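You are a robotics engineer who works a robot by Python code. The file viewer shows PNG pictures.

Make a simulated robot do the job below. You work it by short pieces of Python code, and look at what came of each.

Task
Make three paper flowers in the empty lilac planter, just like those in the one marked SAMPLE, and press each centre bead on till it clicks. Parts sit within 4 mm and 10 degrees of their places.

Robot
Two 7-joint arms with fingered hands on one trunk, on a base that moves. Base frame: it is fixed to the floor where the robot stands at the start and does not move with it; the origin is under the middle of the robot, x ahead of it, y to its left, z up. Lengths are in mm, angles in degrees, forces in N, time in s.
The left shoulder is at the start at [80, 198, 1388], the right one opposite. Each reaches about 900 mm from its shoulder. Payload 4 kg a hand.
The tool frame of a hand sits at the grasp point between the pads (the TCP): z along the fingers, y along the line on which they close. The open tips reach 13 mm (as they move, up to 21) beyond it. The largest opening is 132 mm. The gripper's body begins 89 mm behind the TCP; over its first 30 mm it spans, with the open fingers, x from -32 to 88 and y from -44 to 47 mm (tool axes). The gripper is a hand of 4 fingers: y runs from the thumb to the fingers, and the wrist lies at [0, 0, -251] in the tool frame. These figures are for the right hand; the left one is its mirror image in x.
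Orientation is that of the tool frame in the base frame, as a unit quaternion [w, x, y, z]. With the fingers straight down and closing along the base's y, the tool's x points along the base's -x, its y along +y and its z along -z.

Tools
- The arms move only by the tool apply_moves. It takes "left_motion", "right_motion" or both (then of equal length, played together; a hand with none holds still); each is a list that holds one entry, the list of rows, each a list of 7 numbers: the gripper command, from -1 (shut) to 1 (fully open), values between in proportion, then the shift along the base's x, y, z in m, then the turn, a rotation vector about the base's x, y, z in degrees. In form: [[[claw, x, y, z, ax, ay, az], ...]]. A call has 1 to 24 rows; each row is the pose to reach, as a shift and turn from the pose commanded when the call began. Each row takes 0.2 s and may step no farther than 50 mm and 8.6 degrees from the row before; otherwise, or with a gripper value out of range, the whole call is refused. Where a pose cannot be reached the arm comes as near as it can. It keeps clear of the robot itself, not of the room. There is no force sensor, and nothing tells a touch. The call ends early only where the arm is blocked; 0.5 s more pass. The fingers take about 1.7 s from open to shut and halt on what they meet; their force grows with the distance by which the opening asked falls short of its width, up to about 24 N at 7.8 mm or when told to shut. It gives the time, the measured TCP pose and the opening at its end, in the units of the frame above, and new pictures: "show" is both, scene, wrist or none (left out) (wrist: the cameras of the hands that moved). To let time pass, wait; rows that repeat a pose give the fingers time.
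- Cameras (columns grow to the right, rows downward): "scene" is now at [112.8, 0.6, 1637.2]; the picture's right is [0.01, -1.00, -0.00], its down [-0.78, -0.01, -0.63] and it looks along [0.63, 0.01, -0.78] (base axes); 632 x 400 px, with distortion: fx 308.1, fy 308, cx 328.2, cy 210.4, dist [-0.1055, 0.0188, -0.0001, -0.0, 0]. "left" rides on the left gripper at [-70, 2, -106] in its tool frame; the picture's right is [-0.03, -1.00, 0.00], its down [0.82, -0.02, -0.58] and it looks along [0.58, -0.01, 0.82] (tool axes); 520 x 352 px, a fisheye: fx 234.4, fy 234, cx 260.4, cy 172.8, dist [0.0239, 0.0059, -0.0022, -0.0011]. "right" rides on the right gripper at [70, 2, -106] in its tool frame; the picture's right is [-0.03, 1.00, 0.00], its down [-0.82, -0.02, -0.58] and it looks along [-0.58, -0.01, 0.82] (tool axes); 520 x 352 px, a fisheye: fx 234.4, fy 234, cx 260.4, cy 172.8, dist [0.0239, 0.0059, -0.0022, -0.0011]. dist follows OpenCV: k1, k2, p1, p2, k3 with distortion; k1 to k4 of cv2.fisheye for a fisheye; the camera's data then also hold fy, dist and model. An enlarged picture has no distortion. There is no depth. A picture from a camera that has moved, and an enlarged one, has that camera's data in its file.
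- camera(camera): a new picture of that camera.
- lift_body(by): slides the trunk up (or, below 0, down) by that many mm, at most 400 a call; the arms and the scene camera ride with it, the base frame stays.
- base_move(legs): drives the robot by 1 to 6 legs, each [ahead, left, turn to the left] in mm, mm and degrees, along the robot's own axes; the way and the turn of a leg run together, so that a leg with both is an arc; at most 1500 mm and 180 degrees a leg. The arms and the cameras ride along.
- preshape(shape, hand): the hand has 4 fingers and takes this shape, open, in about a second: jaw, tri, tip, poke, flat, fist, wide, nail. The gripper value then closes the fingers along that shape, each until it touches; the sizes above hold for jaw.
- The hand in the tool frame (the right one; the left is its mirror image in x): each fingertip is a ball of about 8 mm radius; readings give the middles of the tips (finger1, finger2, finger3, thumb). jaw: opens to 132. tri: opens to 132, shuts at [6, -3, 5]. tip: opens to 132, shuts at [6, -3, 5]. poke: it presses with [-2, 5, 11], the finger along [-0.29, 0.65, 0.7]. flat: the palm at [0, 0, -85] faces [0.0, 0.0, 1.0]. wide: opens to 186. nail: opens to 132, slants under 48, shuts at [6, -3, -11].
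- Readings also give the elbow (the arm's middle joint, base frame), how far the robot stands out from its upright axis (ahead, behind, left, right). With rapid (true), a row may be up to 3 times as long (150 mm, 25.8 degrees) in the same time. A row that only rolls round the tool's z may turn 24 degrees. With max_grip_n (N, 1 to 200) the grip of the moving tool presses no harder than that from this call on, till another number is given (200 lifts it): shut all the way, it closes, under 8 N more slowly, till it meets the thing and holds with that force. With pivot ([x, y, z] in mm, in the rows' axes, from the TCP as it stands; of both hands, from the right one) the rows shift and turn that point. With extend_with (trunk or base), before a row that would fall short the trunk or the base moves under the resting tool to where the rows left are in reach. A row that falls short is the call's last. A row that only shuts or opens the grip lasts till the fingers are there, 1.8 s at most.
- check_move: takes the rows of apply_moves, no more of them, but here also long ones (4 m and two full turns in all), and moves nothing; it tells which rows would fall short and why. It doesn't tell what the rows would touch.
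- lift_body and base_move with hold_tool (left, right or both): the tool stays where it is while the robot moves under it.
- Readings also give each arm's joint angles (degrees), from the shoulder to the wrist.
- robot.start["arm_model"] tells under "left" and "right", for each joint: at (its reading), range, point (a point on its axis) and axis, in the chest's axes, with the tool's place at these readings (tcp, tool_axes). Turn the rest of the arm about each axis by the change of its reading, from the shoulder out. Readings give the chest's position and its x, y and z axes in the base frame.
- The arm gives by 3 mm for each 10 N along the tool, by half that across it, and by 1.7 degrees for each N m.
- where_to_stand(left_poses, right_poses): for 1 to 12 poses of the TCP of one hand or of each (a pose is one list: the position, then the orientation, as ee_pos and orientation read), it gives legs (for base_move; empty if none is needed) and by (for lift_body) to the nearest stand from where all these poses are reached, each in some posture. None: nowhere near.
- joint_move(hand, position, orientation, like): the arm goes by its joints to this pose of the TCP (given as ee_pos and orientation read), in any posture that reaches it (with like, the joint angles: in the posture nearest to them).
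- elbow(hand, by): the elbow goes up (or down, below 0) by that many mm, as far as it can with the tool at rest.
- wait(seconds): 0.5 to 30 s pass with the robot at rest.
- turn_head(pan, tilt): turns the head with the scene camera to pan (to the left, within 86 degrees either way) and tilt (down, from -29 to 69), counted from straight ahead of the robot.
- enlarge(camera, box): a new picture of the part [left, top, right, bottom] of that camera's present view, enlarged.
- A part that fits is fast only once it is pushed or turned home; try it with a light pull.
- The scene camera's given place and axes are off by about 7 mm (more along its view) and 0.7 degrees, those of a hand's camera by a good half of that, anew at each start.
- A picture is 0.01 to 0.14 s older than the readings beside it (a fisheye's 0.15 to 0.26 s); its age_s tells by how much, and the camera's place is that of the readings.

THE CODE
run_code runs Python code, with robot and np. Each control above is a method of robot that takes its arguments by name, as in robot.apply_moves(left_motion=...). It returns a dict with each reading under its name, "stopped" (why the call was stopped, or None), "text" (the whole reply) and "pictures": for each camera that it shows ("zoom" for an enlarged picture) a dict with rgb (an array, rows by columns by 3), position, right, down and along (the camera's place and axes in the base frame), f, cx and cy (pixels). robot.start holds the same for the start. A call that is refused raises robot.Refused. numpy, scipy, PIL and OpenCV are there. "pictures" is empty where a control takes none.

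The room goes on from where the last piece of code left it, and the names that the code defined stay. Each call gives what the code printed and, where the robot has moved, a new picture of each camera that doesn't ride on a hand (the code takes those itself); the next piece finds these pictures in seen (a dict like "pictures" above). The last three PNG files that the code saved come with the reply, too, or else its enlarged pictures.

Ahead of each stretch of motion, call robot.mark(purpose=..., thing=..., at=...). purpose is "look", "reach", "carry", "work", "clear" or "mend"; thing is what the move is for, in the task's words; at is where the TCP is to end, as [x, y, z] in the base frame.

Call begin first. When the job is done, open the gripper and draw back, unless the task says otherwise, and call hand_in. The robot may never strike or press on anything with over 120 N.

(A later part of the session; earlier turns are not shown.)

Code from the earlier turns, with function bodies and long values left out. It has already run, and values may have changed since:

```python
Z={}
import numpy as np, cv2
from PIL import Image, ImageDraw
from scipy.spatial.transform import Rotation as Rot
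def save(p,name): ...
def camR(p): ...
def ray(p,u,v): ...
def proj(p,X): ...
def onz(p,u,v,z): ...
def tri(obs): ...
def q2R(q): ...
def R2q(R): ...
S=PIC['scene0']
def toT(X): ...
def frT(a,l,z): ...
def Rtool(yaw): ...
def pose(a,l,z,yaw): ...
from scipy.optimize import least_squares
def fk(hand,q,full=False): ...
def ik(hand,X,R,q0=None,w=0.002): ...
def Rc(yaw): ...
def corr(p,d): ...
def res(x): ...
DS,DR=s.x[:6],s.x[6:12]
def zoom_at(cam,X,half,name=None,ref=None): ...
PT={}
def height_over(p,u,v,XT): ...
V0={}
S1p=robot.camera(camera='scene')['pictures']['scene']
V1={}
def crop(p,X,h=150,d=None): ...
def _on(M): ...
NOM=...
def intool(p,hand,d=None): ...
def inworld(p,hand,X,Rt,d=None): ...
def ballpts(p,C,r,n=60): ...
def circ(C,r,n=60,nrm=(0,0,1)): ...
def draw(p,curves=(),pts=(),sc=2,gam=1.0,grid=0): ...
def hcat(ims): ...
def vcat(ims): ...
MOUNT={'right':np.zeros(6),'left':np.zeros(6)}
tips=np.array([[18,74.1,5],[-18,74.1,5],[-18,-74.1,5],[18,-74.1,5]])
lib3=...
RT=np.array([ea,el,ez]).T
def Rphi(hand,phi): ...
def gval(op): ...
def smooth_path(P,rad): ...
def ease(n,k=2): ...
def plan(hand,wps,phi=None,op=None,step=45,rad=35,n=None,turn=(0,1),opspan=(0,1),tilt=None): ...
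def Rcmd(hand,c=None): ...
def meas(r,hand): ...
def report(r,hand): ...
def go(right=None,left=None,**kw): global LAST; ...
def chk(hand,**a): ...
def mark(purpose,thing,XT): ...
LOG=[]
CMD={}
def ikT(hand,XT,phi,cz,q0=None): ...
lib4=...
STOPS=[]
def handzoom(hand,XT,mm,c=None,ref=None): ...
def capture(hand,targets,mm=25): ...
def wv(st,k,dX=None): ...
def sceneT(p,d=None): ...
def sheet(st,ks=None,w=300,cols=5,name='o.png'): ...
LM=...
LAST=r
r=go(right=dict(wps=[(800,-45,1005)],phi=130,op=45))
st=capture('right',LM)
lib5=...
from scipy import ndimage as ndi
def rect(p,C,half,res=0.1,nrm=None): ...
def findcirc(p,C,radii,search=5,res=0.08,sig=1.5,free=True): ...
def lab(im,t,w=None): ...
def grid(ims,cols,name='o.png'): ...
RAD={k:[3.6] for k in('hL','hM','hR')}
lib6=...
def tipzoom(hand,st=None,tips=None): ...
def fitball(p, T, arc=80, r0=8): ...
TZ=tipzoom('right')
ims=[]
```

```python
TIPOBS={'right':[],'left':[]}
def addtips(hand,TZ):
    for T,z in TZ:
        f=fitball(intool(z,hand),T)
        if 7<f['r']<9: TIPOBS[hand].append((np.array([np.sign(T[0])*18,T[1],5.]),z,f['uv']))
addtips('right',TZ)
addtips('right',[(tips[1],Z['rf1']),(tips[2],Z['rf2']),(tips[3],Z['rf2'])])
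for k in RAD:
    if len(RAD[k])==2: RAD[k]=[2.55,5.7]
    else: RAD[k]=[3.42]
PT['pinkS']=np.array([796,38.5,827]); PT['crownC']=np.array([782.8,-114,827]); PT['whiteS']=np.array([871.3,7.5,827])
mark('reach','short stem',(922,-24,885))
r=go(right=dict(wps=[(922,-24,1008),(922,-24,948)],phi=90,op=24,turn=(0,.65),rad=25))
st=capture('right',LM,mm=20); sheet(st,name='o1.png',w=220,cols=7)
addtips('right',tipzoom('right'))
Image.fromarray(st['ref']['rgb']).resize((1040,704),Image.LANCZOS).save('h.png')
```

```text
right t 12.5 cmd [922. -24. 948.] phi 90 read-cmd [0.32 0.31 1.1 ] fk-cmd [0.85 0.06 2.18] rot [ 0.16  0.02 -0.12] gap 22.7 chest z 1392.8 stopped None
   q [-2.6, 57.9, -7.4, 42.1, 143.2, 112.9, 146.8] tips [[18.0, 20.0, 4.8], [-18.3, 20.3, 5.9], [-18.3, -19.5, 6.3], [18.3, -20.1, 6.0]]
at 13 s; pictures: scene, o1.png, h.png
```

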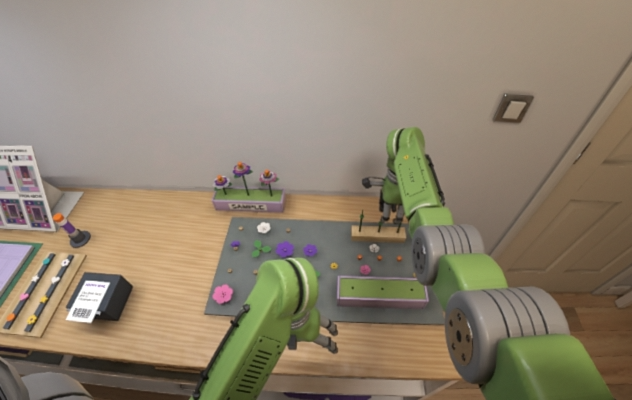

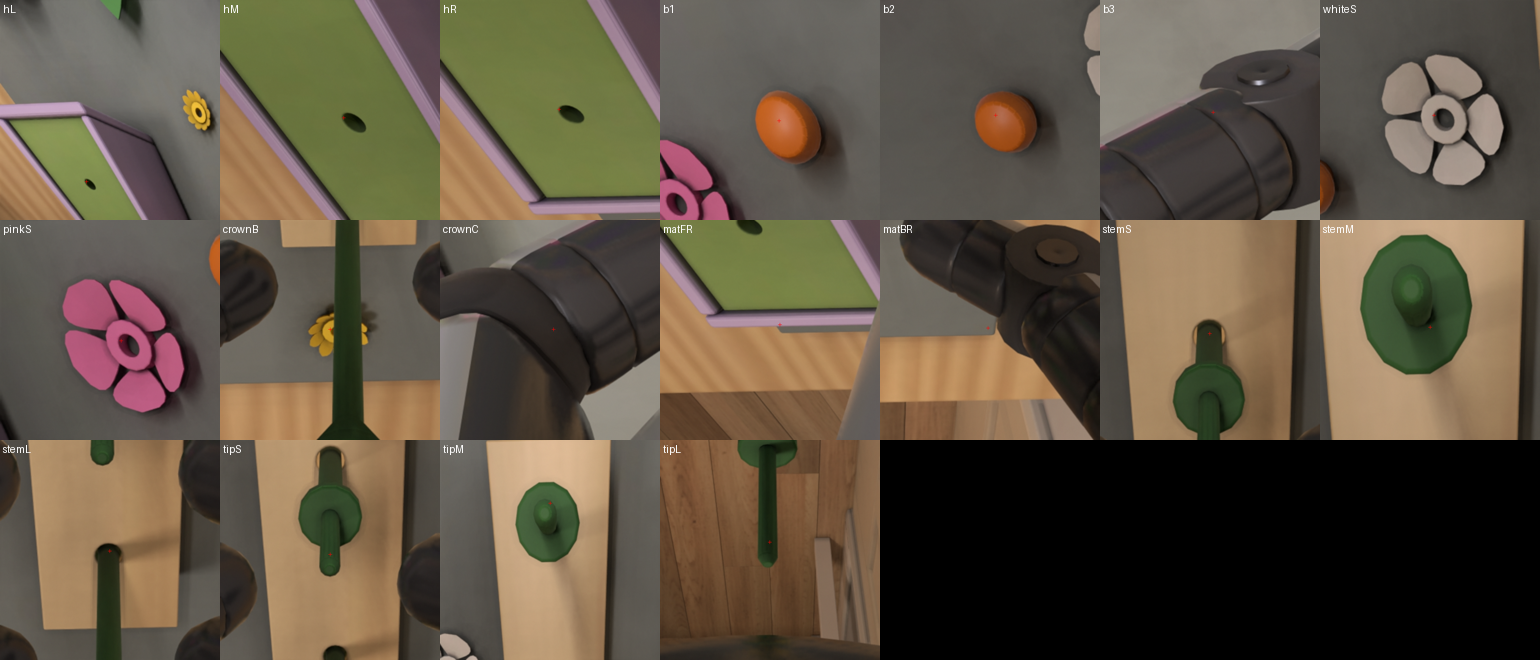

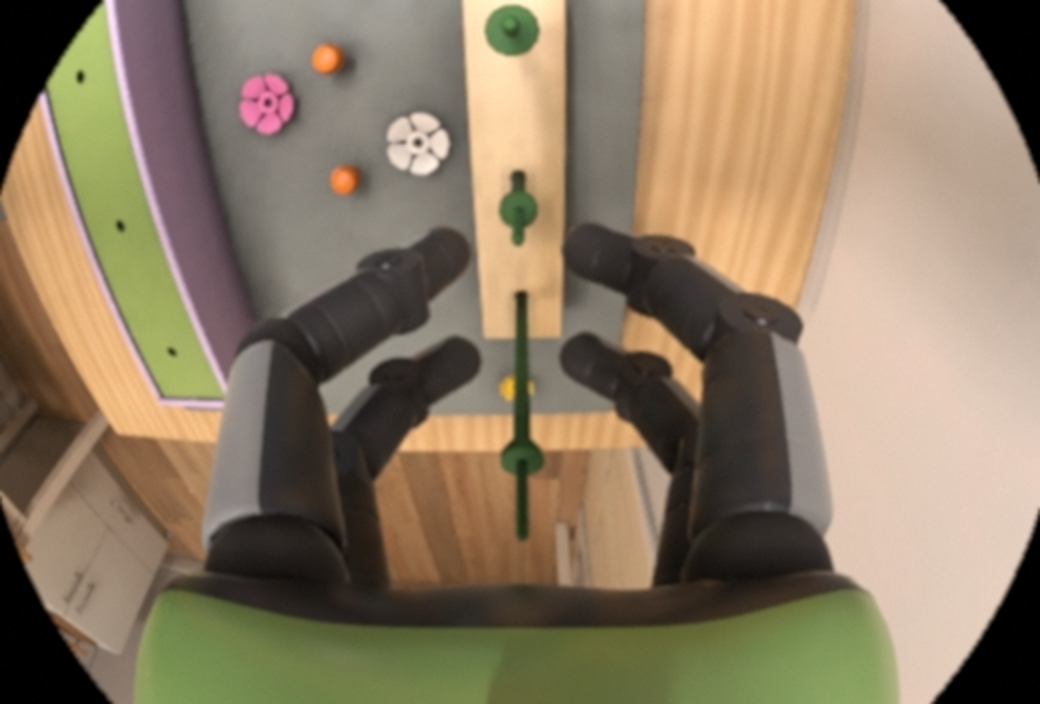

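```python
lib7='''
OBS=[]   # (stop, landmark, picture, uv, sigma_mm)
def camof(st,p,mount,d):
    if st['hand']=='scene':
        q=sceneT(p,mount); Rr=Rot.from_rotvec(np.radians(d[3:])).as_matrix(); q['position']=q['position']+d[:3]
        for k in('right','down','along'): q[k]=Rr@q[k]
        return q
    X,R=st['pose']; return inworld(p,st['hand'],X+d[:3],Rot.from_rotvec(np.radians(d[3:])).as_matrix()@R,mount)
def setpose(st):
    st.setdefault('d',np.zeros(6))
    if st['hand']!='scene' and 'pose' not in st:
        X,R,Xf=meas(st['r'],st['hand']); Rc_=Rcmd(st['hand'],st['c'])
        st['pose']=(X,Rot.from_rotvec(Rot.from_matrix(R@Rc_.T).as_rotvec()*0.7).as_matrix()@Rc_)
def wv(st,k=None):
    setpose(st); p=k if isinstance(k,dict) else (st['z'][k] if k else st['ref'])
    return camof(st,p,MOUNT[st['hand']],st['d'])
def detect(st,ks=None,qmin=0.6,show=None,search=4):
    for k in (ks or st['z']):
        if k not in RAD or k not in st['z']: continue
        try: f=findcirc(wv(st,k),PT[k],RAD[k],search=search)
        except Exception as e: f=None
        if f and f['q']>=qmin and np.abs(f['r']-RAD[k]).max()<0.25:
            OBS[:]=[o for o in OBS if not(o[0] is st and o[1]==k)]
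            OBS.append((st,k,st['z'][k],f['uv'],0.12 if st['hand']!='scene' else 0.2))
            if show is not None: show.append(lab(f['im'],k+' %.1f %.1f'%tuple((f['X']-PT[k])[:2]),150))
def dirc(p,uv):
    q=dict(p); q.update(position=np.zeros(3),right=np.array([1.,0,0]),down=np.array([0,1.,0]),along=np.array([0,0,1.])); return ray(q,*uv)[1]
LEVEL=[['hL','hM','hR'],['whiteS','pinkS','crownA','crownB','crownC'],['whiteL','pinkL','purpL','whiteM','pinkM','purpM','leafA','leafB','leafC']]
def BA(verbose=True):
    sts=[]; [sts.append(o[0]) for o in OBS if not any(o[0] is s for s in sts)]
    for s in sts: setpose(s)
    lms=sorted({o[1] for o in OBS}); cams=['scene','right','left']
    x0=np.concatenate([MOUNT[c] for c in cams]+[s['d'] for s in sts]+[PT[k] for k in lms]); ns=len(sts)
    by=[[o for o in OBS if o[0] is s] for s in sts]; dc=[np.array([dirc(o[2],o[3]) for o in b]) for b in by]
    li=[[lms.index(o[1]) for o in b] for b in by]; sg=[np.array([o[4] for o in b]) for b in by]
    tp={h:(np.array([t[0] for t in TIPOBS[h]]),np.array([dirc(t[1],t[2]) for t in TIPOBS[h]])) for h in('right','left') if TIPOBS[h]}
    def rr(q,X,D,s):
        c=(X-q['position'])@np.array([q['right'],q['down'],q['along']]).T
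        return ((c-D*(c*D).sum(1)[:,None])/np.reshape(s,(-1,1))).ravel()
    def res(x):
        M=dict(zip(cams,x[:18].reshape(3,6))); d=x[18:18+6*ns].reshape(-1,6); X=x[18+6*ns:].reshape(-1,3)
        r=[M['scene']/[4,4,6,.4,.4,.4],M['right']/[2.5,2.5,3,.25,.25,.25],M['left']/[2.5,2.5,3,.25,.25,.25]]
        for i,s in enumerate(sts):
            r.append(d[i]/s.get('sig',[1,1,.5,.06,.06,.08] if s['hand']=='scene' else [.5,.5,.5,.12,.12,.12]))
            r.append(rr(camof(s,by[i][0][2],M[s['hand']],d[i]),X[li[i]],dc[i],sg[i]))
        for h in tp: r.append(rr(intool({},h,M[h]),tp[h][0],tp[h][1],0.6))
        for g in LEVEL:
            ii=[lms.index(k) for k in g if k in lms]
            if len(ii)>1: r.append((X[ii,2]-X[ii,2].mean())/0.1)
        r.append((X-x0[18+6*ns:].reshape(-1,3)).ravel()/30)
        return np.concatenate(r)
    so=least_squares(res,x0,loss='soft_l1',max_nfev=25); x=so.x
    for c,m in zip(cams,x[:18].reshape(3,6)): MOUNT[c]=m
    for s,d in zip(sts,x[18:18+6*ns].reshape(-1,6)): s['d']=d
    for k,X in zip(lms,x[18+6*ns:].reshape(-1,3)): PT[k]=X
    if verbose:
        print('cost',so.cost,len(so.fun)); [print(c,MOUNT[c]) for c in cams]
        for i,s in enumerate(sts): print(s['hand'],s['d'],len(by[i]),'rms',np.round(np.sqrt(np.mean(rr(wv(s,by[i][0][2]),np.array([PT[o[1]] for o in by[i]]),dc[i],1.)**2)*3),2))
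        for k in lms: print(k,PT[k],sum(o[1]==k for o in OBS),end=' | ')
        print()
'''
open('lib7.py','w').write(lib7); exec(lib7)
MOUNT['scene']=DS.copy()
SV0=dict(hand='scene',z=V0,ref=S,sig=[2,2,.5,.06,.06,.15]); SV1=dict(hand='scene',z=V1,ref=S1p)
sh=[]
for s_ in [SV0,SV1]+STOPS: detect(s_,show=sh,qmin=.55)
grid(sh,10)
BA()
```

```text
cost 23.67477913665805 293
scene [-2.04 -3.15 -1.09  0.34  0.15 -0.6 ]
right [-0.35  0.06 -3.8  -0.2   0.12  0.09]
left [-0. -0.  0. -0.  0.  0.]
scene [-0.96 -0.65  0.09  0.    0.   -0.  ] 16 rms 0.04
scene [ 0.25  0.38  0.01 -0.01 -0.01  0.01] 13 rms 0.07
right [-1.46 -2.24 -0.22 -0.05  0.    0.01] 9 rms 0.04
right [ 0.09  0.03 -0.46 -0.   -0.05  0.04] 6 rms 0.04
right [-0.18  1.24 -1.1  -0.   -0.03 -0.02] 5 rms 0.06
crownA [807.1  130.37 829.58] 2 | crownB [ 916.76 -146.78  829.59] 4 | crownC [ 784.85 -115.05  829.59] 2 | hL [717.68  79.18 875.26] 3 | hM [717.59  -1.05 875.24] 5 | hR [717.34 -81.25 875.27] 5 | leafA [854.1  361.31 837.39] 2 | leafB [775.8  283.39 837.37] 2 | leafC [775.67 205.36 837.4 ] 2 | pinkL [698.01 439.85 837.39] 2 | pinkM [698.19 283.81 837.4 ] 2 | pinkS [798.04  38.11 829.6 ] 5 | purpL [853.84 283.14 837.39] 2 | purpM [853.61 205.01 837.39] 2 | whiteL [697.46 205.58 837.41] 2 | whiteM [931.85 361.52 837.39] 2 | whiteS [874.06   6.99 829.55] 5 |
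at 13 s; pictures: o.png
```

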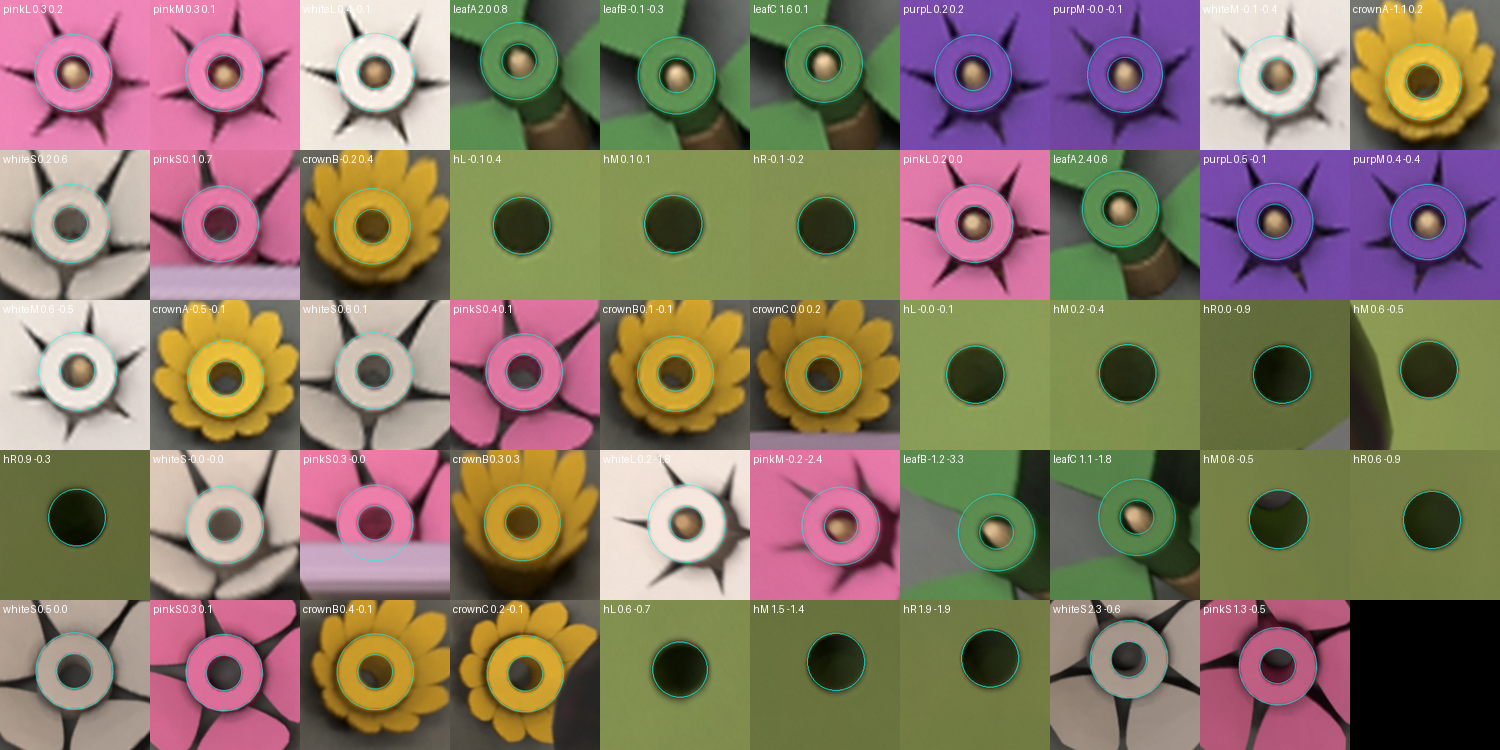

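```python
def camimplied(st):
    p=st['ref']; t,Rn=NOM[st['hand']]; R=RT.T@camR(p)@Rn.T; return toT(p['position'])-R@t,R
for st in STOPS:
    X,R,Xf=meas(st['r'],'right'); Xc,Rc_=camimplied(st); c=st['c']
    print('cmd',c['X'],'read',X-c['X'],'fk',Xf-c['X'],'cam',Xc-c['X'],'BA',st['pose'][0]+st['d'][:3]-c['X'],'camrot',np.degrees(Rot.from_matrix(Rc_@Rcmd('right',c).T).as_rotvec()),st['r']['robot x, y, heading'],st['r']['chest position'])
for h,T in TIPOBS.items():
    for X,z,uv in T:
        o,d=ray(intool(z,h),*uv); print(X,(o+d*((X-o)@d))-X)
```

```text
cmd [ 621.54 -116.17  987.17] read [ 0.15 -0.33  0.33] fk [-0.15  0.33 -0.33] cam [ 0.89 -1.61  1.43] BA [-1.31 -2.57  0.11] camrot [ 0.06 -0.01 -0.07] [262.8, 64.7, -15.1] [265.2, 60.5, 1387.3]
cmd [ 800.  -45. 1005.] read [0.12 0.27 0.8 ] fk [-0.25  0.77  0.83] cam [-0.03 -0.08  2.54] BA [0.21 0.3  0.34] camrot [ 0.28 -0.14 -0.03] [262.9, 64.7, -15.1] [266.3, 60.6, 1390.3]
cmd [922. -24. 948.] read [0.32 0.31 1.1 ] fk [0.85 0.06 2.18] cam [ 0.48 -0.4   2.57] BA [0.14 1.55 0.  ] camrot [ 0.11 -0.03 -0.07] [262.8, 64.7, -15.1] [267.8, 59.4, 1392.8]
[18.  30.1  5. ] [ 0.52 -0.89  0.44]
[-18.   29.1   5. ] [0.45 0.86 0.13]
[-18.  -29.7   5. ] [ 0.15 -0.18  0.07]
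[ 18. -31.   5.] [ 0.21 -0.27  0.02]
[-18.   74.1   5. ] [-0.21 -0.91  0.4 ]
[-18.  -74.1   5. ] [-0.7   1.06  0.16]
[ 18.  -74.1   5. ] [-0.08  1.11  0.69]
[18. 20.  5.] [ 0.39 -0.36  0.23]
[-18.   20.3   5. ] [ 0.37 -0.35  0.34]
[-18.  -19.5   5. ] [ 0.24 -0.62  0.06]
at 13 s; pictures: none, as the robot has not moved
```

```python
lib7=lib7.replace('[.5,.5,.5,.12,.12,.12]','[1.2,1.2,1.0,.12,.12,.15]').replace('OBS=[] ','OBS=globals().get("OBS",[]) '); open('lib7.py','w').write(lib7); exec(lib7)
BA()
PT.update(colS=np.array([924.5,-7,896.5]),colM=np.array([925,53,926.5]),colL=np.array([924.5,-67,956.5]))
st=STOPS[-1]
for k in('colS','colM','colL'): st['z'][k]=handzoom('right',PT[k],14)
ims=[]
for k in 'SML':
    ob=[]
    for s_,kk in((SV0,'stem'+k),(SV1,'stem'+k),(STOPS[0],'stem'+k),(STOPS[1],'tip'+k),(st,'col'+k)):
        if s_['z'].get(kk) is None: continue
        try: f=findcirc(wv(s_,kk),PT['col'+k],[5.7],search=3)
        except Exception as e: f=None
        if f: print(k,s_['hand'],f['X'],f['r'],round(f['q'],2)); ims.append(lab(f['im'],k+s_['hand'],200))
grid(ims,7)
zs=zoom_at('scene',frT(922,-10,925),45); Z['zs']=zs; save(zs,'zs.png')
```

```text
cost 11.073854795689199 293
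scene [-2.61 -4.21  1.11  0.42  0.23 -0.39]
right [ 0.25  0.36 -5.05 -0.25  0.05  0.26]
left [-0.  0. -0. -0. -0. -0.]
scene [ 0.15 -0.2  -0.06 -0.   -0.    0.  ] 16 rms 0.03
scene [ 0.13  0.2   0.09 -0.   -0.    0.  ] 13 rms 0.06
right [-0.05 -0.93  0.15  0.01 -0.03 -0.02] 9 rms 0.02
right [ 0.53 -0.08  0.08  0.03 -0.03  0.  ] 6 rms 0.02
right [-0.87  0.7  -0.41 -0.02  0.   -0.02] 5 rms 0.02
crownA [808.   130.2  833.08] 2 | crownB [ 915.87 -145.97  833.07] 4 | crownC [ 784.79 -113.84  833.08] 2 | hL [718.8   79.51 878.27] 3 | hM [718.32  -0.27 878.24] 5 | hR [717.72 -80.09 878.26] 5 | leafA [855.7  359.88 841.15] 2 | leafB [777.3  282.61 841.15] 2 | leafC [776.81 204.88 841.16] 2 | pinkL [700.61 438.62 841.15] 2 | pinkM [700.02 283.23 841.16] 2 | pinkS [798.54  38.41 833.08] 5 | purpL [855.06 282.04 841.16] 2 | purpM [854.45 204.28 841.15] 2 | whiteL [698.95 205.31 841.15] 2 | whiteM [933.16 359.83 841.15] 2 | whiteS [874.02   7.19 833.07] 5 | 
S scene [924.4   -6.88 896.5 ] [5.9] 0.22
S scene [924.01  -7.06 896.5 ] [6.12] 0.25
S right [924.52  -5.87 896.5 ] [5.42] 0.18
S right [923.61  -4.23 896.5 ] [5.69] 0.14
S right [922.32  -9.38 896.5 ] [6.67] 0.32
M scene [924.91  53.27 926.5 ] [5.79] 0.21
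M scene [924.82  52.96 926.5 ] [6.2] 0.24
M right [924.7   53.73 926.5 ] [6.11] 0.21
M right [922.31  53.56 926.5 ] [7.21] 0.78
L scene [923.8  -66.95 956.5 ] [5.82] 0.15
L scene [923.33 -67.32 956.5 ] [6.05] 0.22
L right [926.74 -64.54 956.5 ] [5.75] 0.29
L right [921.88 -67.36 956.5 ] [5.58] 0.18
at 13 s; pictures: o.png, zs.png
```

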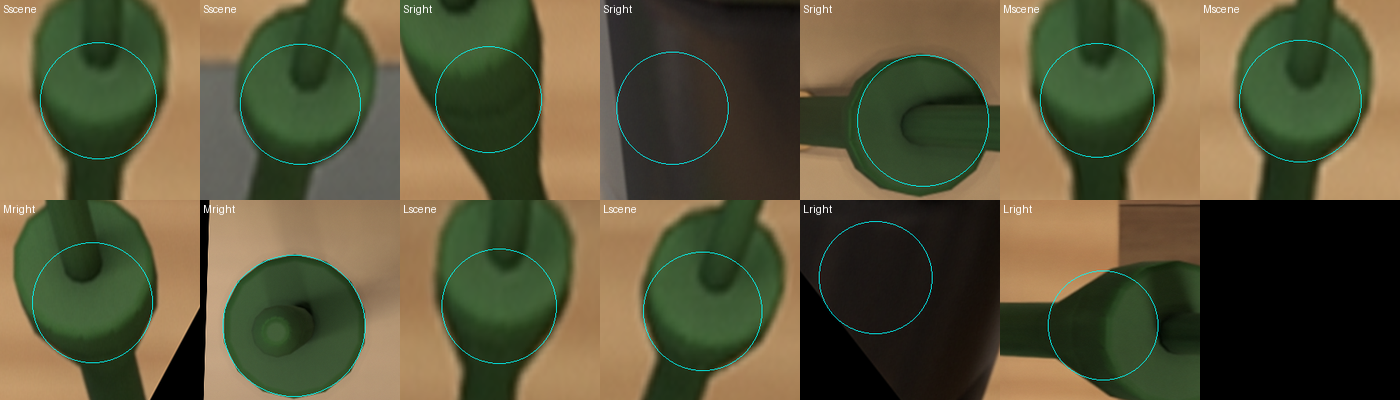

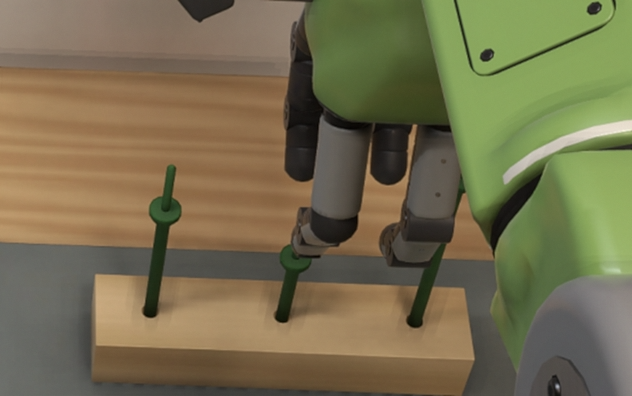

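```python
RAD.update(colS=[6.8],colM=[6.8],colL=[6.8])
for k,X in dict(colS=(924,-7,901.5),colM=(924.5,53,931.5),colL=(923.5,-67,961.5)).items(): PT[k]=np.array(X)
st['z']['colL']=handzoom('right',PT['colL']+[0,0,10],30); st['z']['colS']=handzoom('right',PT['colS']+[0,0,0],16)
def stemcurves(C,ax=(0,0,1),L=45):
    ax=np.array(ax,float); ax/=np.linalg.norm(ax); C=np.array(C,float)
    return [circ(C,6.8,nrm=ax),circ(C,2,nrm=ax),circ(C+ax*27,2,nrm=ax),circ(C-ax*10,3,nrm=ax),circ(C-ax*L,3,nrm=ax),np.array([C-ax*L,C+ax*29])]
ims=[draw(wv(st,'colS'),stemcurves(PT['colS']),sc=1),draw(wv(st,'colL'),stemcurves(PT['colL'],L=105),sc=1),draw(wv(STOPS[1],'tipM'),stemcurves(PT['colM'],L=75),sc=1)]
ims2=[draw(wv(s_,'stemS'),stemcurves(PT['colS'])+stemcurves(PT['colM'],L=75)+stemcurves(PT['colL'],L=105),sc=1) for s_ in(SV0,SV1)]
vcat([hcat(ims),hcat(ims2)]).save('o.png')
```

```text
at 13 s; pictures: o.png
```

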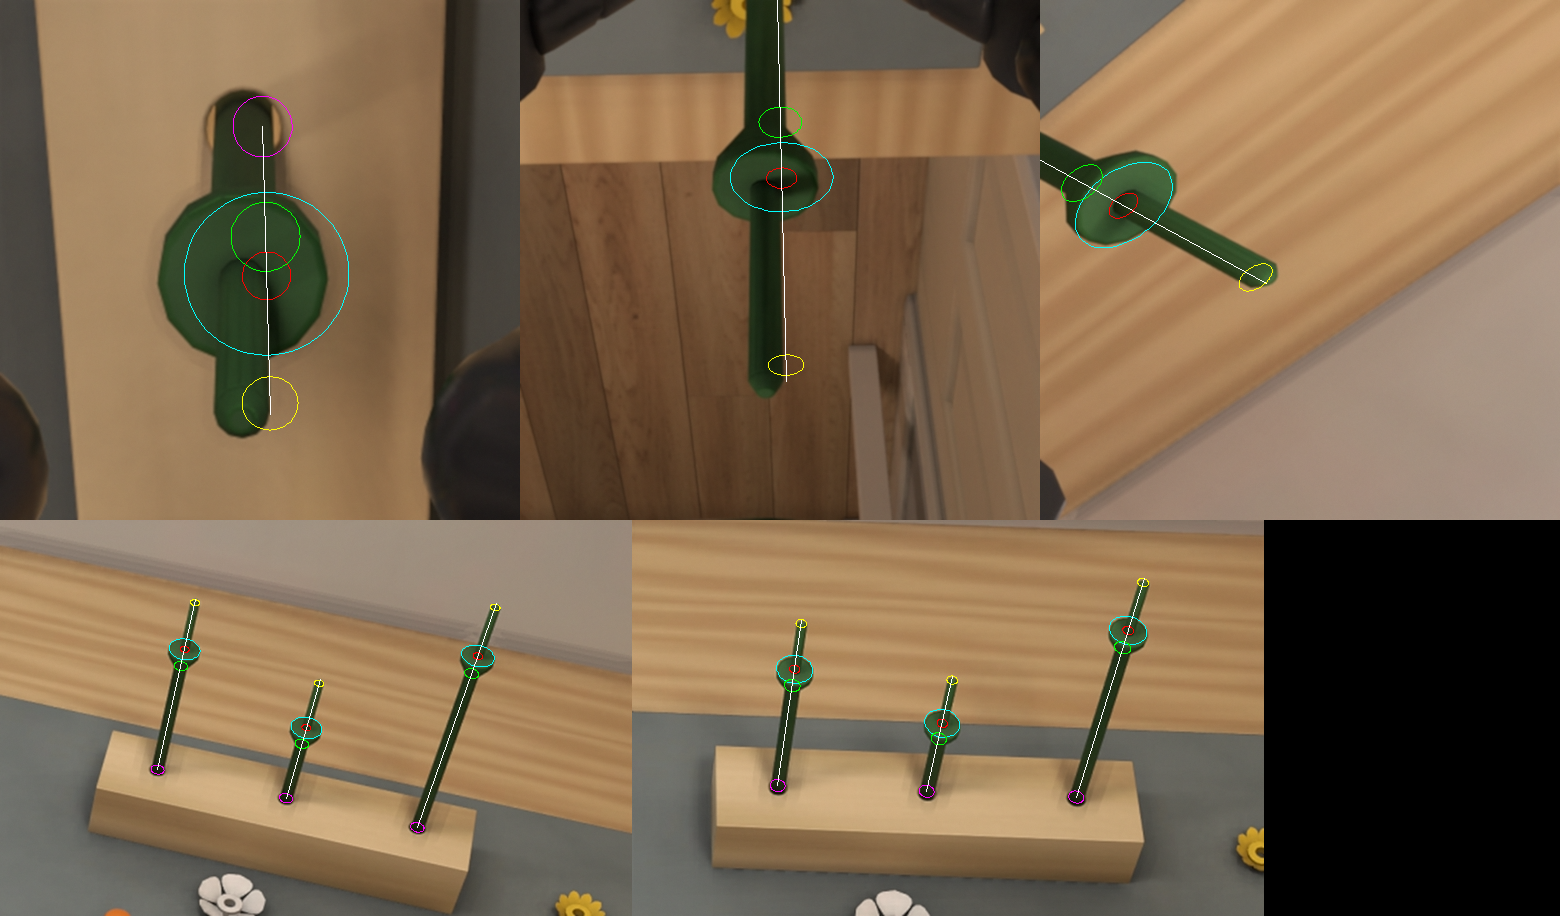

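```python
RAD.update(colS=[6.9],colM=[6.9],colL=[6.9])
for k in 'SML':
    SV0['z']['col'+k]=V0['stem'+k]; SV1['z']['col'+k]=V1['stem'+k]
STOPS[0]['z']['colS']=STOPS[0]['z']['tipS']; STOPS[1]['z']['colM']=STOPS[1]['z']['tipM']
sh=[]
for s_ in [SV0,SV1]+STOPS: detect(s_,['colS','colM','colL'],show=sh,qmin=.4,search=2.5)
grid(sh,10)
BA()
def here(st):
    setpose(st); X,R=st['pose']; return X+st['d'][:3],Rot.from_rotvec(np.radians(st['d'][3:])).as_matrix()@R
def totool(st,X):
    P,R=here(st); return R.T@(np.array(X)-P)
print(here(st)[0],totool(st,PT['colS']),totool(st,PT['colL']))
```

```text
cost 11.692569956589837 332
scene [-2.44 -4.03  1.31  0.43  0.23 -0.38]
right [ 0.29  0.42 -5.03 -0.27  0.03  0.24]
left [ 0. -0.  0.  0.  0.  0.]
scene [ 0.21 -0.09 -0.08 -0.01 -0.    0.  ] 19 rms 0.04
scene [ 0.11  0.17  0.1   0.   -0.01  0.  ] 16 rms 0.06
right [ 0.02 -0.91  0.23  0.03 -0.03 -0.02] 9 rms 0.02
right [ 0.53 -0.05  0.19  0.03 -0.04  0.  ] 7 rms 0.02
right [-0.93  0.64 -0.59 -0.02  0.04 -0.02] 8 rms 0.02
colL [921.21 -66.71 963.27] 3 | colM [922.31  53.14 933.42] 4 | colS [921.89  -6.68 903.39] 3 | crownA [807.98 130.09 833.38] 2 | crownB [ 915.79 -145.94  833.38] 4 | crownC [ 784.77 -113.82  833.39] 2 | hL [718.84  79.4  878.48] 3 | hM [718.35  -0.31 878.46] 5 | hR [717.74 -80.08 878.48] 5 | leafA [855.71 359.67 841.41] 2 | leafB [777.32 282.44 841.41] 2 | leafC [776.83 204.74 841.42] 2 | pinkL [700.67 438.37 841.41] 2 | pinkM [700.07 283.05 841.41] 2 | pinkS [798.52  38.33 833.38] 5 | purpL [855.07 281.87 841.41] 2 | purpM [854.45 204.13 841.41] 2 | whiteL [698.99 205.16 841.41] 2 | whiteM [933.16 359.62 841.41] 2 | whiteS [873.94   7.15 833.39] 5 | 
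[921.39 -23.04 948.51] [16.29  0.51 45.15] [-43.65  -0.12 -14.83]
at 13 s; pictures: o.png
```

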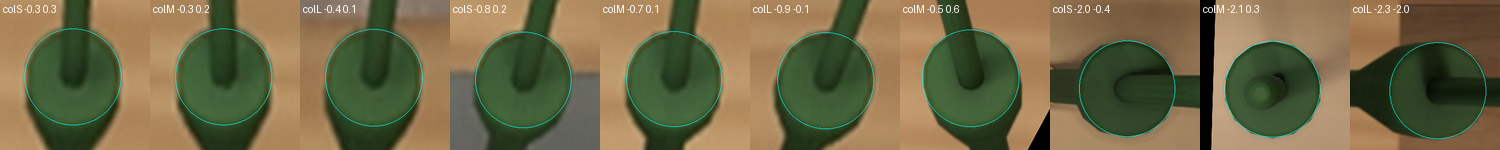

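```python
def cmd_for(st,Xtrue):
    # commanded position that should bring the true TCP to Xtrue, from the offset seen at stop st
    return np.array(Xtrue,float)-(here(st)[0]-st['c']['X'])
def grip(hand,op,force=None,n=1):
    global LAST
    kw={} if force is None else dict(max_grip_n=force)
    r=robot.apply_moves(**{hand+'_motion':[[[gval(op),0,0,0,0,0,0]]*n]},**kw); LAST=r; CMD[hand]=dict(CMD[hand],op=op); report(r,hand); return r
T=cmd_for(st,PT['colS']+[0,-18,-12]); print(T)
mark('reach','short stem',T)
go(right=dict(wps=[[T[0],T[1],935],T],step=22))
grip('right',0,force=15)
st=capture('right',{'colS':np.r_[PT['colS']-[0,0,12],32],'hL':PT['hL'],'hM':PT['hM'],'pinkS':PT['pinkS'],'whiteS':PT['whiteS'],'hR':PT['hR']},mm=18)
hcat([draw(wv(st,'colS'),stemcurves(PT['colS']),sc=1),Image.fromarray(st['ref']['rgb']).resize((780,528))]).save('o.png')
```

```text
[922.5  -25.64 890.87]
right t 13.9 cmd [922.5  -25.64 890.87] phi 90 read-cmd [-0.38 -1.97  9.03] fk-cmd [-1.05  0.18  9.19] rot [ 0.14  0.18 -0.12] gap 22.7 chest z 1388.4 stopped None
   q [-2.4, 70.6, -14.3, 18.0, 154.2, 88.5, 157.6] tips [[18.0, 20.0, 4.8], [-18.3, 20.3, 5.9], [-18.3, -19.5, 6.3], [18.3, -20.1, 6.0]]
right t 15.2 cmd [922.5  -25.64 890.87] phi 90 read-cmd [ 0.42 -1.52  7.93] fk-cmd [ 0.51 -2.42  8.61] rot [ 0.14  0.18 -0.12] gap 0.1 chest z 1388.7 stopped None
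   q [-2.3, 70.5, -14.3, 18.1, 154.1, 88.4, 157.6] tips [[18.1, 7.0, 4.3], [-18.0, 5.2, 4.2], [-17.4, -6.1, 3.2], [18.9, -3.1, 3.4]]
at 15 s; pictures: scene, o.png
```

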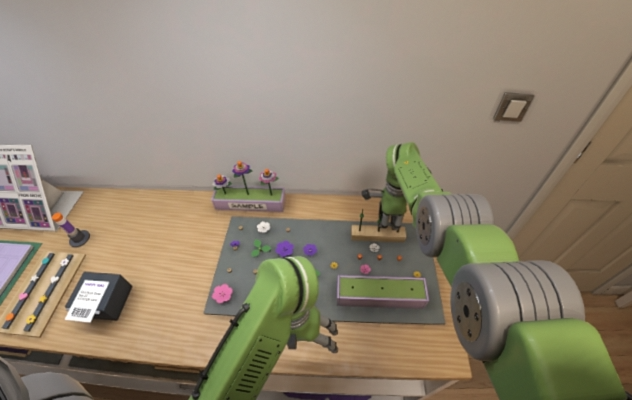

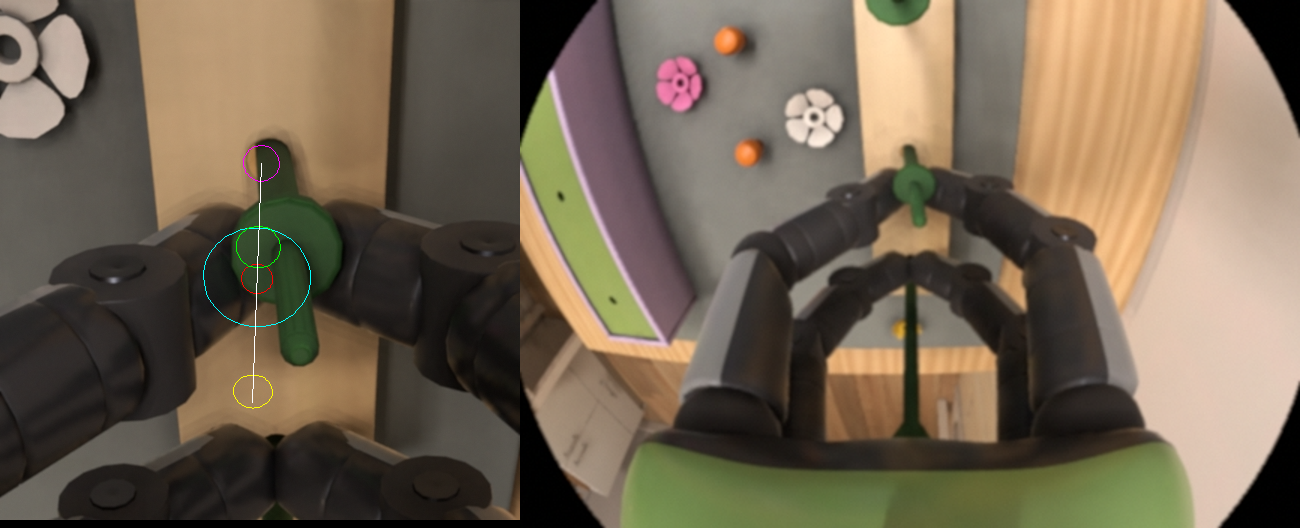

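```python
sh=[]; detect(st,['hL','hM','hR','pinkS','whiteS'],show=sh); BA(False); print(st['d'],here(st)[0],len(sh))
zs=zoom_at('scene',frT(922,-10,905),30); Z['zs']=zs
st['z']['near']=handzoom('right',here(st)[0]+[0,20,8],20)
hcat([draw(wv(st,'near'),stemcurves(PT['colS']),sc=1,gam=.7),draw(camof(SV1,zs,MOUNT['scene'],np.zeros(6)),stemcurves(PT['colS']),sc=1,gam=.8)]).save('o.png')
print(LAST['text'])
```

```text
[-0.61  0.11  1.28 -0.01  0.05 -0.03] [922.31 -27.05 900.08] 4
time_s: 15.2
left_ee_pos: [581.3, 42.1, 986.8]
left_orientation: [-0.001, 0.132, 0.991, 0.0]
left_finger_gap: 131.9
left_shape: jaw
left_fingertips: [[-18.0, 74.1, 5.5], [17.9, 74.2, 5.3], [17.7, -74.2, 5.0], [-18.0, -73.8, 4.8]]
left_joint angles: [-30.0, -55.4, 81.4, 85.9, 121.2, 146.2, -118.8]
left_elbow: [371.2, 252.7, 1161.4]
right_ee_pos: [878.2, -285.1, 898.8]
right_orientation: [-0.002, 0.801, 0.599, 0.0]
right_finger_gap: 0.1
right_shape: tri
right_fingertips: [[18.1, 7.0, 4.3], [-18.0, 5.2, 4.2], [-17.4, -6.1, 3.2], [18.9, -3.1, 3.4]]
right_joint angles: [-2.3, 70.5, -14.3, 18.1, 154.1, 88.4, 157.6]
right_elbow: [599.0, -219.4, 1269.8]
right joints allow a turn about the tool's z of: [10.0, -330.0]
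trunk travel left (down, up): [-800.0, 40.0]
robot x, y, heading: [262.8, 64.7, -15.1]
stands out: [740.0, 275.0, 344.0, 275.0]
chest position: [268.0, 59.2, 1388.7]
chest axes: [[0.9649, -0.2628, -0.0026], [0.2628, 0.9649, 0.0004], [0.0024, -0.0011, 1.0]]
head pan, tilt: [0.7, 50.8]
at 15 s; pictures: o.png
```

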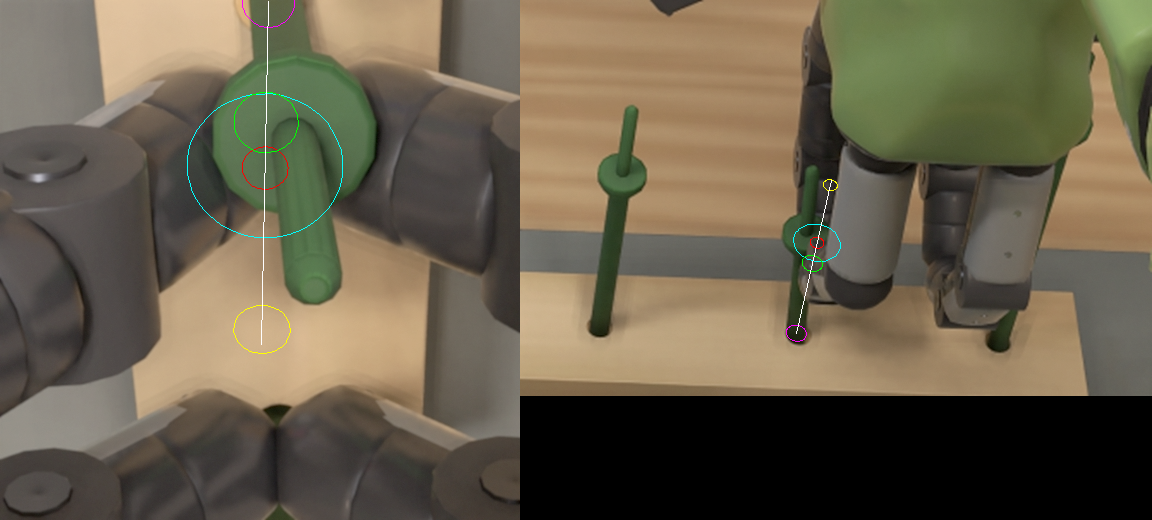

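```python
pn=wv(st,'near'); ps=camof(SV1,zs,MOUNT['scene'],np.zeros(6))
X,e=tri([(pn,313,284),(ps,291.5,169)]); print('tip',X,e,totool(st,X))
f=findcirc(pn,PT['colS']+[2.5,3,0],[6.9],search=3); print(f['X'],f['r'],f['q'],totool(st,f['X']))
ax=X-f['X']; ax/=np.linalg.norm(ax); print(ax)
for dz in (5,7,10,45): print(dz,f['X']-ax*dz,totool(st,f['X']-ax*dz))
r=robot.camera(camera='right'); print(r['text'])
TZ=tipzoom('right')
hcat([draw(intool(z,'right'),[ballpts(intool(z,'right'),T,8)],sc=1,gam=.6) for T,z in TZ[:2]+TZ[3:]]).save('o.png')
```

```text
tip [926.12  -1.45 932.41] [0.14, 0.14] [ 25.66   3.66 -32.3 ]
[925.01  -4.48 902.67] [6.92] 0.5833333333333334 [22.57  2.65 -2.57]
[0.04 0.1  0.99]
5 [924.82  -4.99 897.7 ] [22.06  2.48  2.4 ]
7 [924.75  -5.19 895.71] [21.85  2.41  4.39]
10 [924.64  -5.5  892.73] [21.54  2.31  7.37]
45 [923.33  -9.05 857.93] [17.94  1.12 42.17]
taken
at 15 s; pictures: o.png
```

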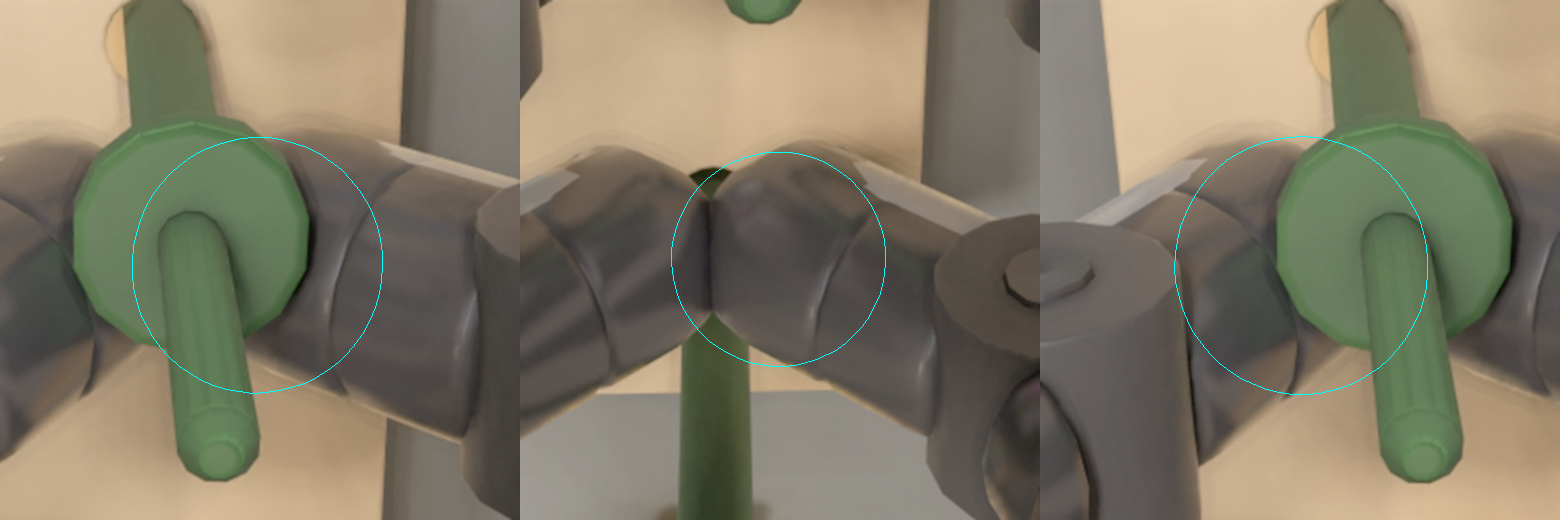

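```python
mark('mend','short stem',CMD['right']['X'])
grip('right',22)
r=robot.lift_body(by=-60,hold_tool='both'); LAST=r; report(r,'right'); report(r,'left'); print(r['text'][-400:])
st=capture('right',{'colS':np.r_[PT['colS'],22],'hL':PT['hL'],'hM':PT['hM'],'pinkS':PT['pinkS'],'whiteS':PT['whiteS'],'hR':PT['hR']},mm=18)
sh=[]; detect(st,['hL','hM','hR','pinkS','whiteS'],show=sh); BA(False); print(st['d'],here(st)[0],len(sh))
zs=zoom_at('scene',frT(922,-10,905),30); ps=camof(SV1,zs,MOUNT['scene'],np.zeros(6))
hcat([draw(wv(st,'colS'),stemcurves(PT['colS']),sc=1,gam=.7),draw(ps,stemcurves(PT['colS']),sc=1,gam=.8)]).save('o.png')
```

```text
right t 16.4 cmd [922.5  -25.64 890.87] phi 90 read-cmd [ 1.95 -1.39  8.63] fk-cmd [ 0.77 -0.15  9.93] rot [0.23 0.11 0.04] gap 24.0 chest z 1388.8 stopped None
   q [-2.4, 70.6, -14.3, 18.1, 154.2, 88.5, 157.6] tips [[17.9, 19.2, 4.6], [-17.8, 18.2, 4.8], [-17.5, -19.3, 5.3], [18.3, -19.7, 4.7]]
right t 17.6 cmd [922.5  -25.64 890.87] phi 90 read-cmd [-0.14 -1.38  8.73] fk-cmd [-1.27 -0.07 11.38] rot [ 0.32  0.05 -0.12] gap 24.0 chest z 1354.3 stopped None
   q [-2.4, 87.2, -21.4, 0.5, 158.1, 78.2, 161.4] tips [[17.9, 19.2, 4.6], [-17.8, 18.2, 4.8], [-17.5, -19.3, 5.3], [18.3, -18.8, 5.1]]
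left t 17.6 cmd [545.42 203.92 987.02] phi 1.1 read-cmd [ 0.62 -0.07 -0.02] fk-cmd [0.48 0.1  1.79] rot [0. 0. 0.] gap 131.9 chest z 1354.3 stopped None
   q [-30.0, -59.2, 90.1, 84.4, 114.4, 154.4, -125.6] tips [[-18.0, 74.1, 5.5], [17.9, 74.2, 5.3], [17.7, -74.2, 5.0], [-18.0, -73.8, 4.8]]
.1, 78.2, 161.4]
right_elbow: [615.3, -225.0, 1308.0]
right hand out of reach, approached as far as the arm can: row 1
trunk travel left (down, up): [-751.0, 89.0]
robot x, y, heading: [262.8, 64.7, -15.1]
stands out: [743.0, 275.0, 347.0, 275.0]
chest position: [267.4, 60.0, 1354.3]
chest axes: [[0.9649, -0.2625, -0.0024], [0.2625, 0.9649, 0.0], [0.0023, -0.0007, 1.0]]
head pan, tilt: [0.7, 50.8]
[-0.    0.13  1.65 -0.04  0.04 -0.04] [922.35 -26.88 901.25] 4
at 18 s; pictures: scene, o.png
```

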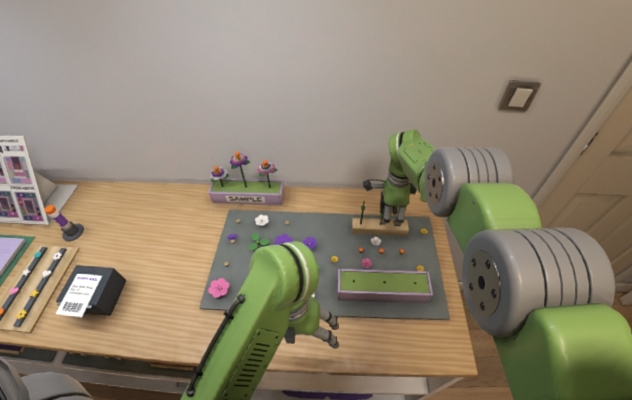

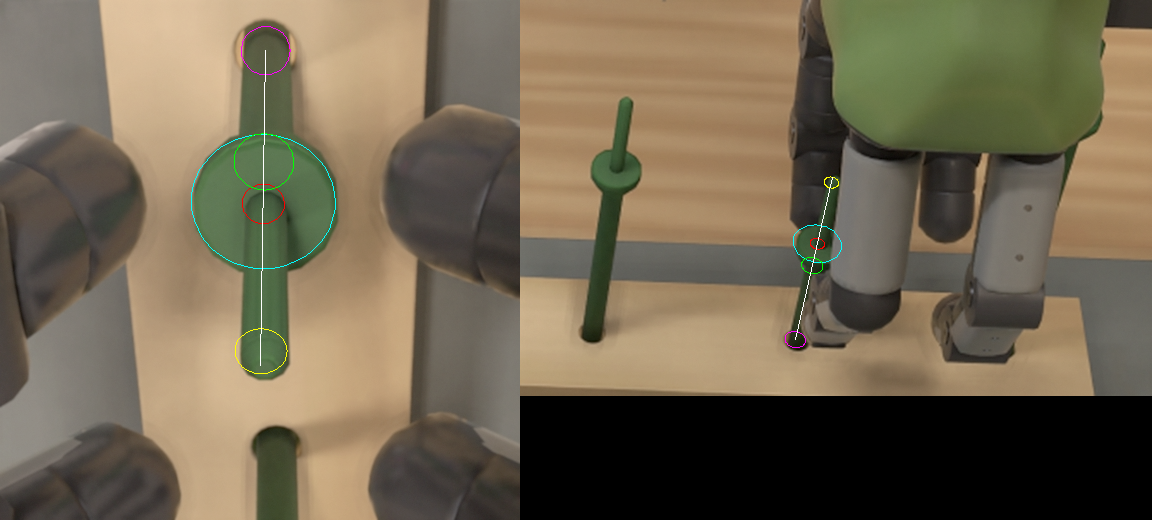

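```python
zs=zoom_at('scene',frT(921,-60,985),22); ps=camof(SV1,zs,MOUNT['scene'],np.zeros(6))
z2=handzoom('right',PT['colL']+[0,0,8],28)
hcat([draw(ps,stemcurves(PT['colL'],L=105),sc=1,gam=.8),draw(wv(st,z2),stemcurves(PT['colL'],L=105),sc=1,gam=.6)]).save('o.png')
print(totool(st,PT['colL']+[0,0,30]))
print(robot.check_move(right_motion=[[[gval(22),0,0,0,0,0,0]]])['text'])
print(robot.check_move(right_motion=[[[gval(22),0,0,-0.008,0,0,0]]])['text'])
```

```text
[-39.8   -0.42 -91.11]
every row is in reach
right fingertips at the last pose, as now bent (base frame): [[902.0, -272.0, 895.0], [891.0, -306.0, 895.0], [854.0, -295.0, 895.0], [865.0, -261.0, 895.0]]
every row is in reach
right fingertips at the last pose, as now bent (base frame): [[902.0, -272.0, 887.0], [891.0, -306.0, 887.0], [854.0, -295.0, 887.0], [865.0, -261.0, 887.0]]
at 18 s; pictures: scene, o.png
```

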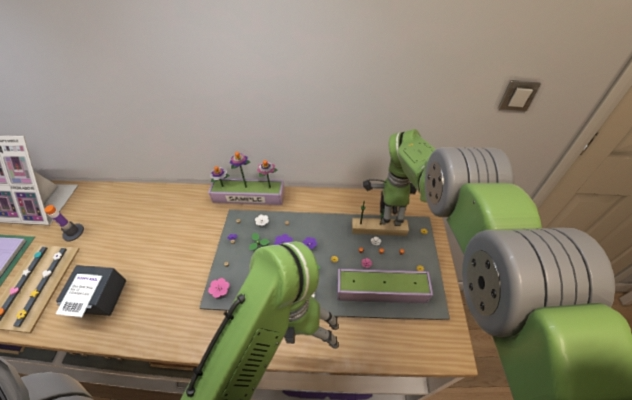

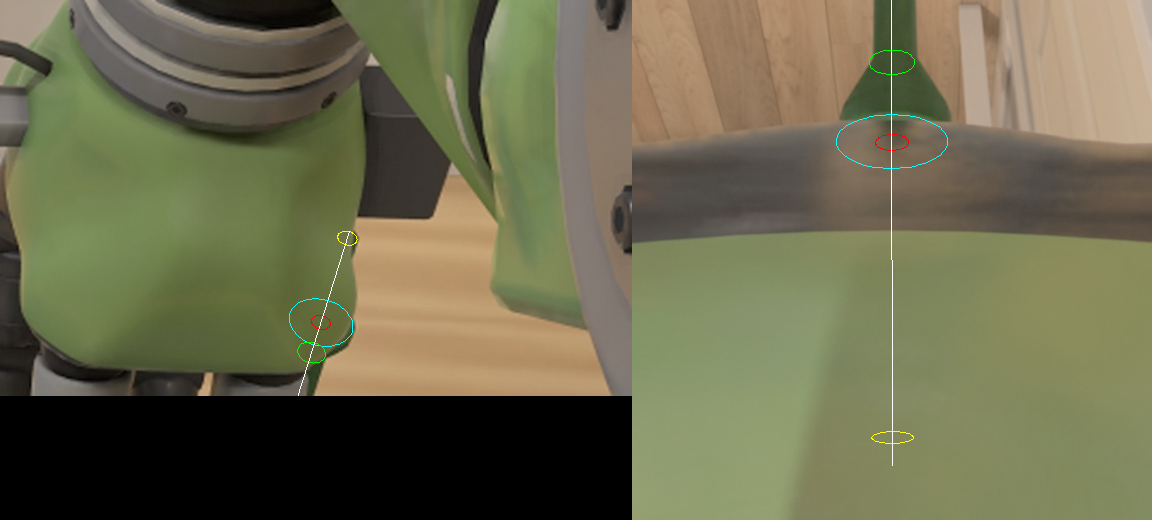

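```python
print(LOG[-1][2]['text'])
print([k for k in LAST])
```

```text
time_s: 13.9
left_ee_pos: [581.0, 42.7, 986.9]
left_orientation: [-0.001, 0.132, 0.991, 0.0]
left_finger_gap: 131.9
left_shape: jaw
left_fingertips: [[-18.0, 74.1, 5.5], [17.9, 74.2, 5.3], [17.7, -74.2, 5.0], [-18.0, -73.8, 4.8]]
left_joint angles: [-30.0, -55.4, 81.4, 86.0, 121.2, 146.2, -118.8]
left_elbow: [371.2, 252.7, 1161.4]
right_ee_pos: [877.3, -285.3, 899.9]
right_orientation: [-0.002, 0.801, 0.599, 0.0]
right_finger_gap: 22.7
right_shape: tri
right_fingertips: [[18.0, 20.0, 4.8], [-18.3, 20.3, 5.9], [-18.3, -19.5, 6.3], [18.3, -20.1, 6.0]]
right_joint angles: [-2.4, 70.6, -14.3, 18.0, 154.2, 88.5, 157.6]
right_elbow: [597.8, -221.6, 1267.2]
right hand out of reach, approached as far as the arm can: row 4 (row 4: the arm is stretched; short by 9.0 mm and 0.0 degrees)
right joints allow a turn about the tool's z of: [10.0, -330.0]
trunk travel left (down, up): [-800.0, 40.0]
robot x, y, heading: [262.8, 64.7, -15.1]
stands out: [744.0, 275.0, 345.0, 275.0]
chest position: [266.8, 60.5, 1388.4]
chest axes: [[0.9649, -0.2625, -0.0022], [0.2625, 0.9649, 0.0001], [0.0021, -0.0007, 1.0]]
head pan, tilt: [0.7, 50.8]
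['stopped', 'text', 'time_s', 'left_ee_pos', 'left_orientation', 'left_finger_gap', 'left_shape', 'left_fingertips', 'left_joint angles', 'left_elbow', 'right_ee_pos', 'right_orientation', 'right_finger_gap', 'right_shape', 'right_fingertips', 'right_joint angles', 'right_elbow', 'right hand out of reach, approached as far as the arm can', 'trunk travel left (down, up)', 'robot x, y, heading', 'stands out', 'chest position', 'chest axes', 'head pan, tilt', 'pictures']
at 18 s; pictures: none, as the robot has not moved
```

```python
lib3=lib3.replace("extra=[l for l in r['text'].split('\\n') if l.split(':')[0] not in r]","extra=odd(r)")+'''
def odd(r):
    std=('time_s','left_','right_','trunk travel','robot x','stands out','chest ','head pan')
    return [l for l in r['text'].split('\\n') if not l.startswith(std) and 'joints allow' not in l]
'''
open('lib3.py','w').write(lib3); exec(lib3)
CMD['right']=dict(CMD['right'],X=meas(LAST,'right')[0])
print(chk('right',wps=[CMD['right']['X']+[0,0,45],(719,61,975)]))
r=robot.elbow(hand='right',by=-80); LAST=r; report(r,'right'); print(odd(r),r['right_elbow'])
```

```text
right hand would fall short: row 2, 3, 4, 5, 6, 7, 8 (row 2: joint 3, 4 at its end (1 is at the shoulder); short by 30.0 mm and 0.0 degrees; another posture of the arm reaches the last pose; with extend_with the robot looks for a place from which the rows are in reach)
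right fingertips at the last pose, as now bent (base frame): [[732.0, -130.0, 971.0], [720.0, -165.0, 971.0], [684.0, -154.0, 971.0], [694.0, -119.0, 971.0]]
right t 18.1 cmd [922.35 -27.01 899.6 ] phi 90 read-cmd [ 0.1   0.03 -0.2 ] fk-cmd [-0.77  1.07  2.82] rot [ 0.32  0.05 -0.12] gap 24.0 chest z 1354.3 stopped None
   q [-2.4, 87.1, -21.3, 0.6, 158.0, 78.3, 161.4] tips [[17.9, 19.2, 4.6], [-17.8, 18.2, 4.8], [-17.5, -19.3, 5.3], [18.3, -18.8, 5.1]]
['right hand out of reach, approached as far as the arm can: row 1'] [615.3, -225.0, 1308.0]
at 18 s; pictures: scene
```

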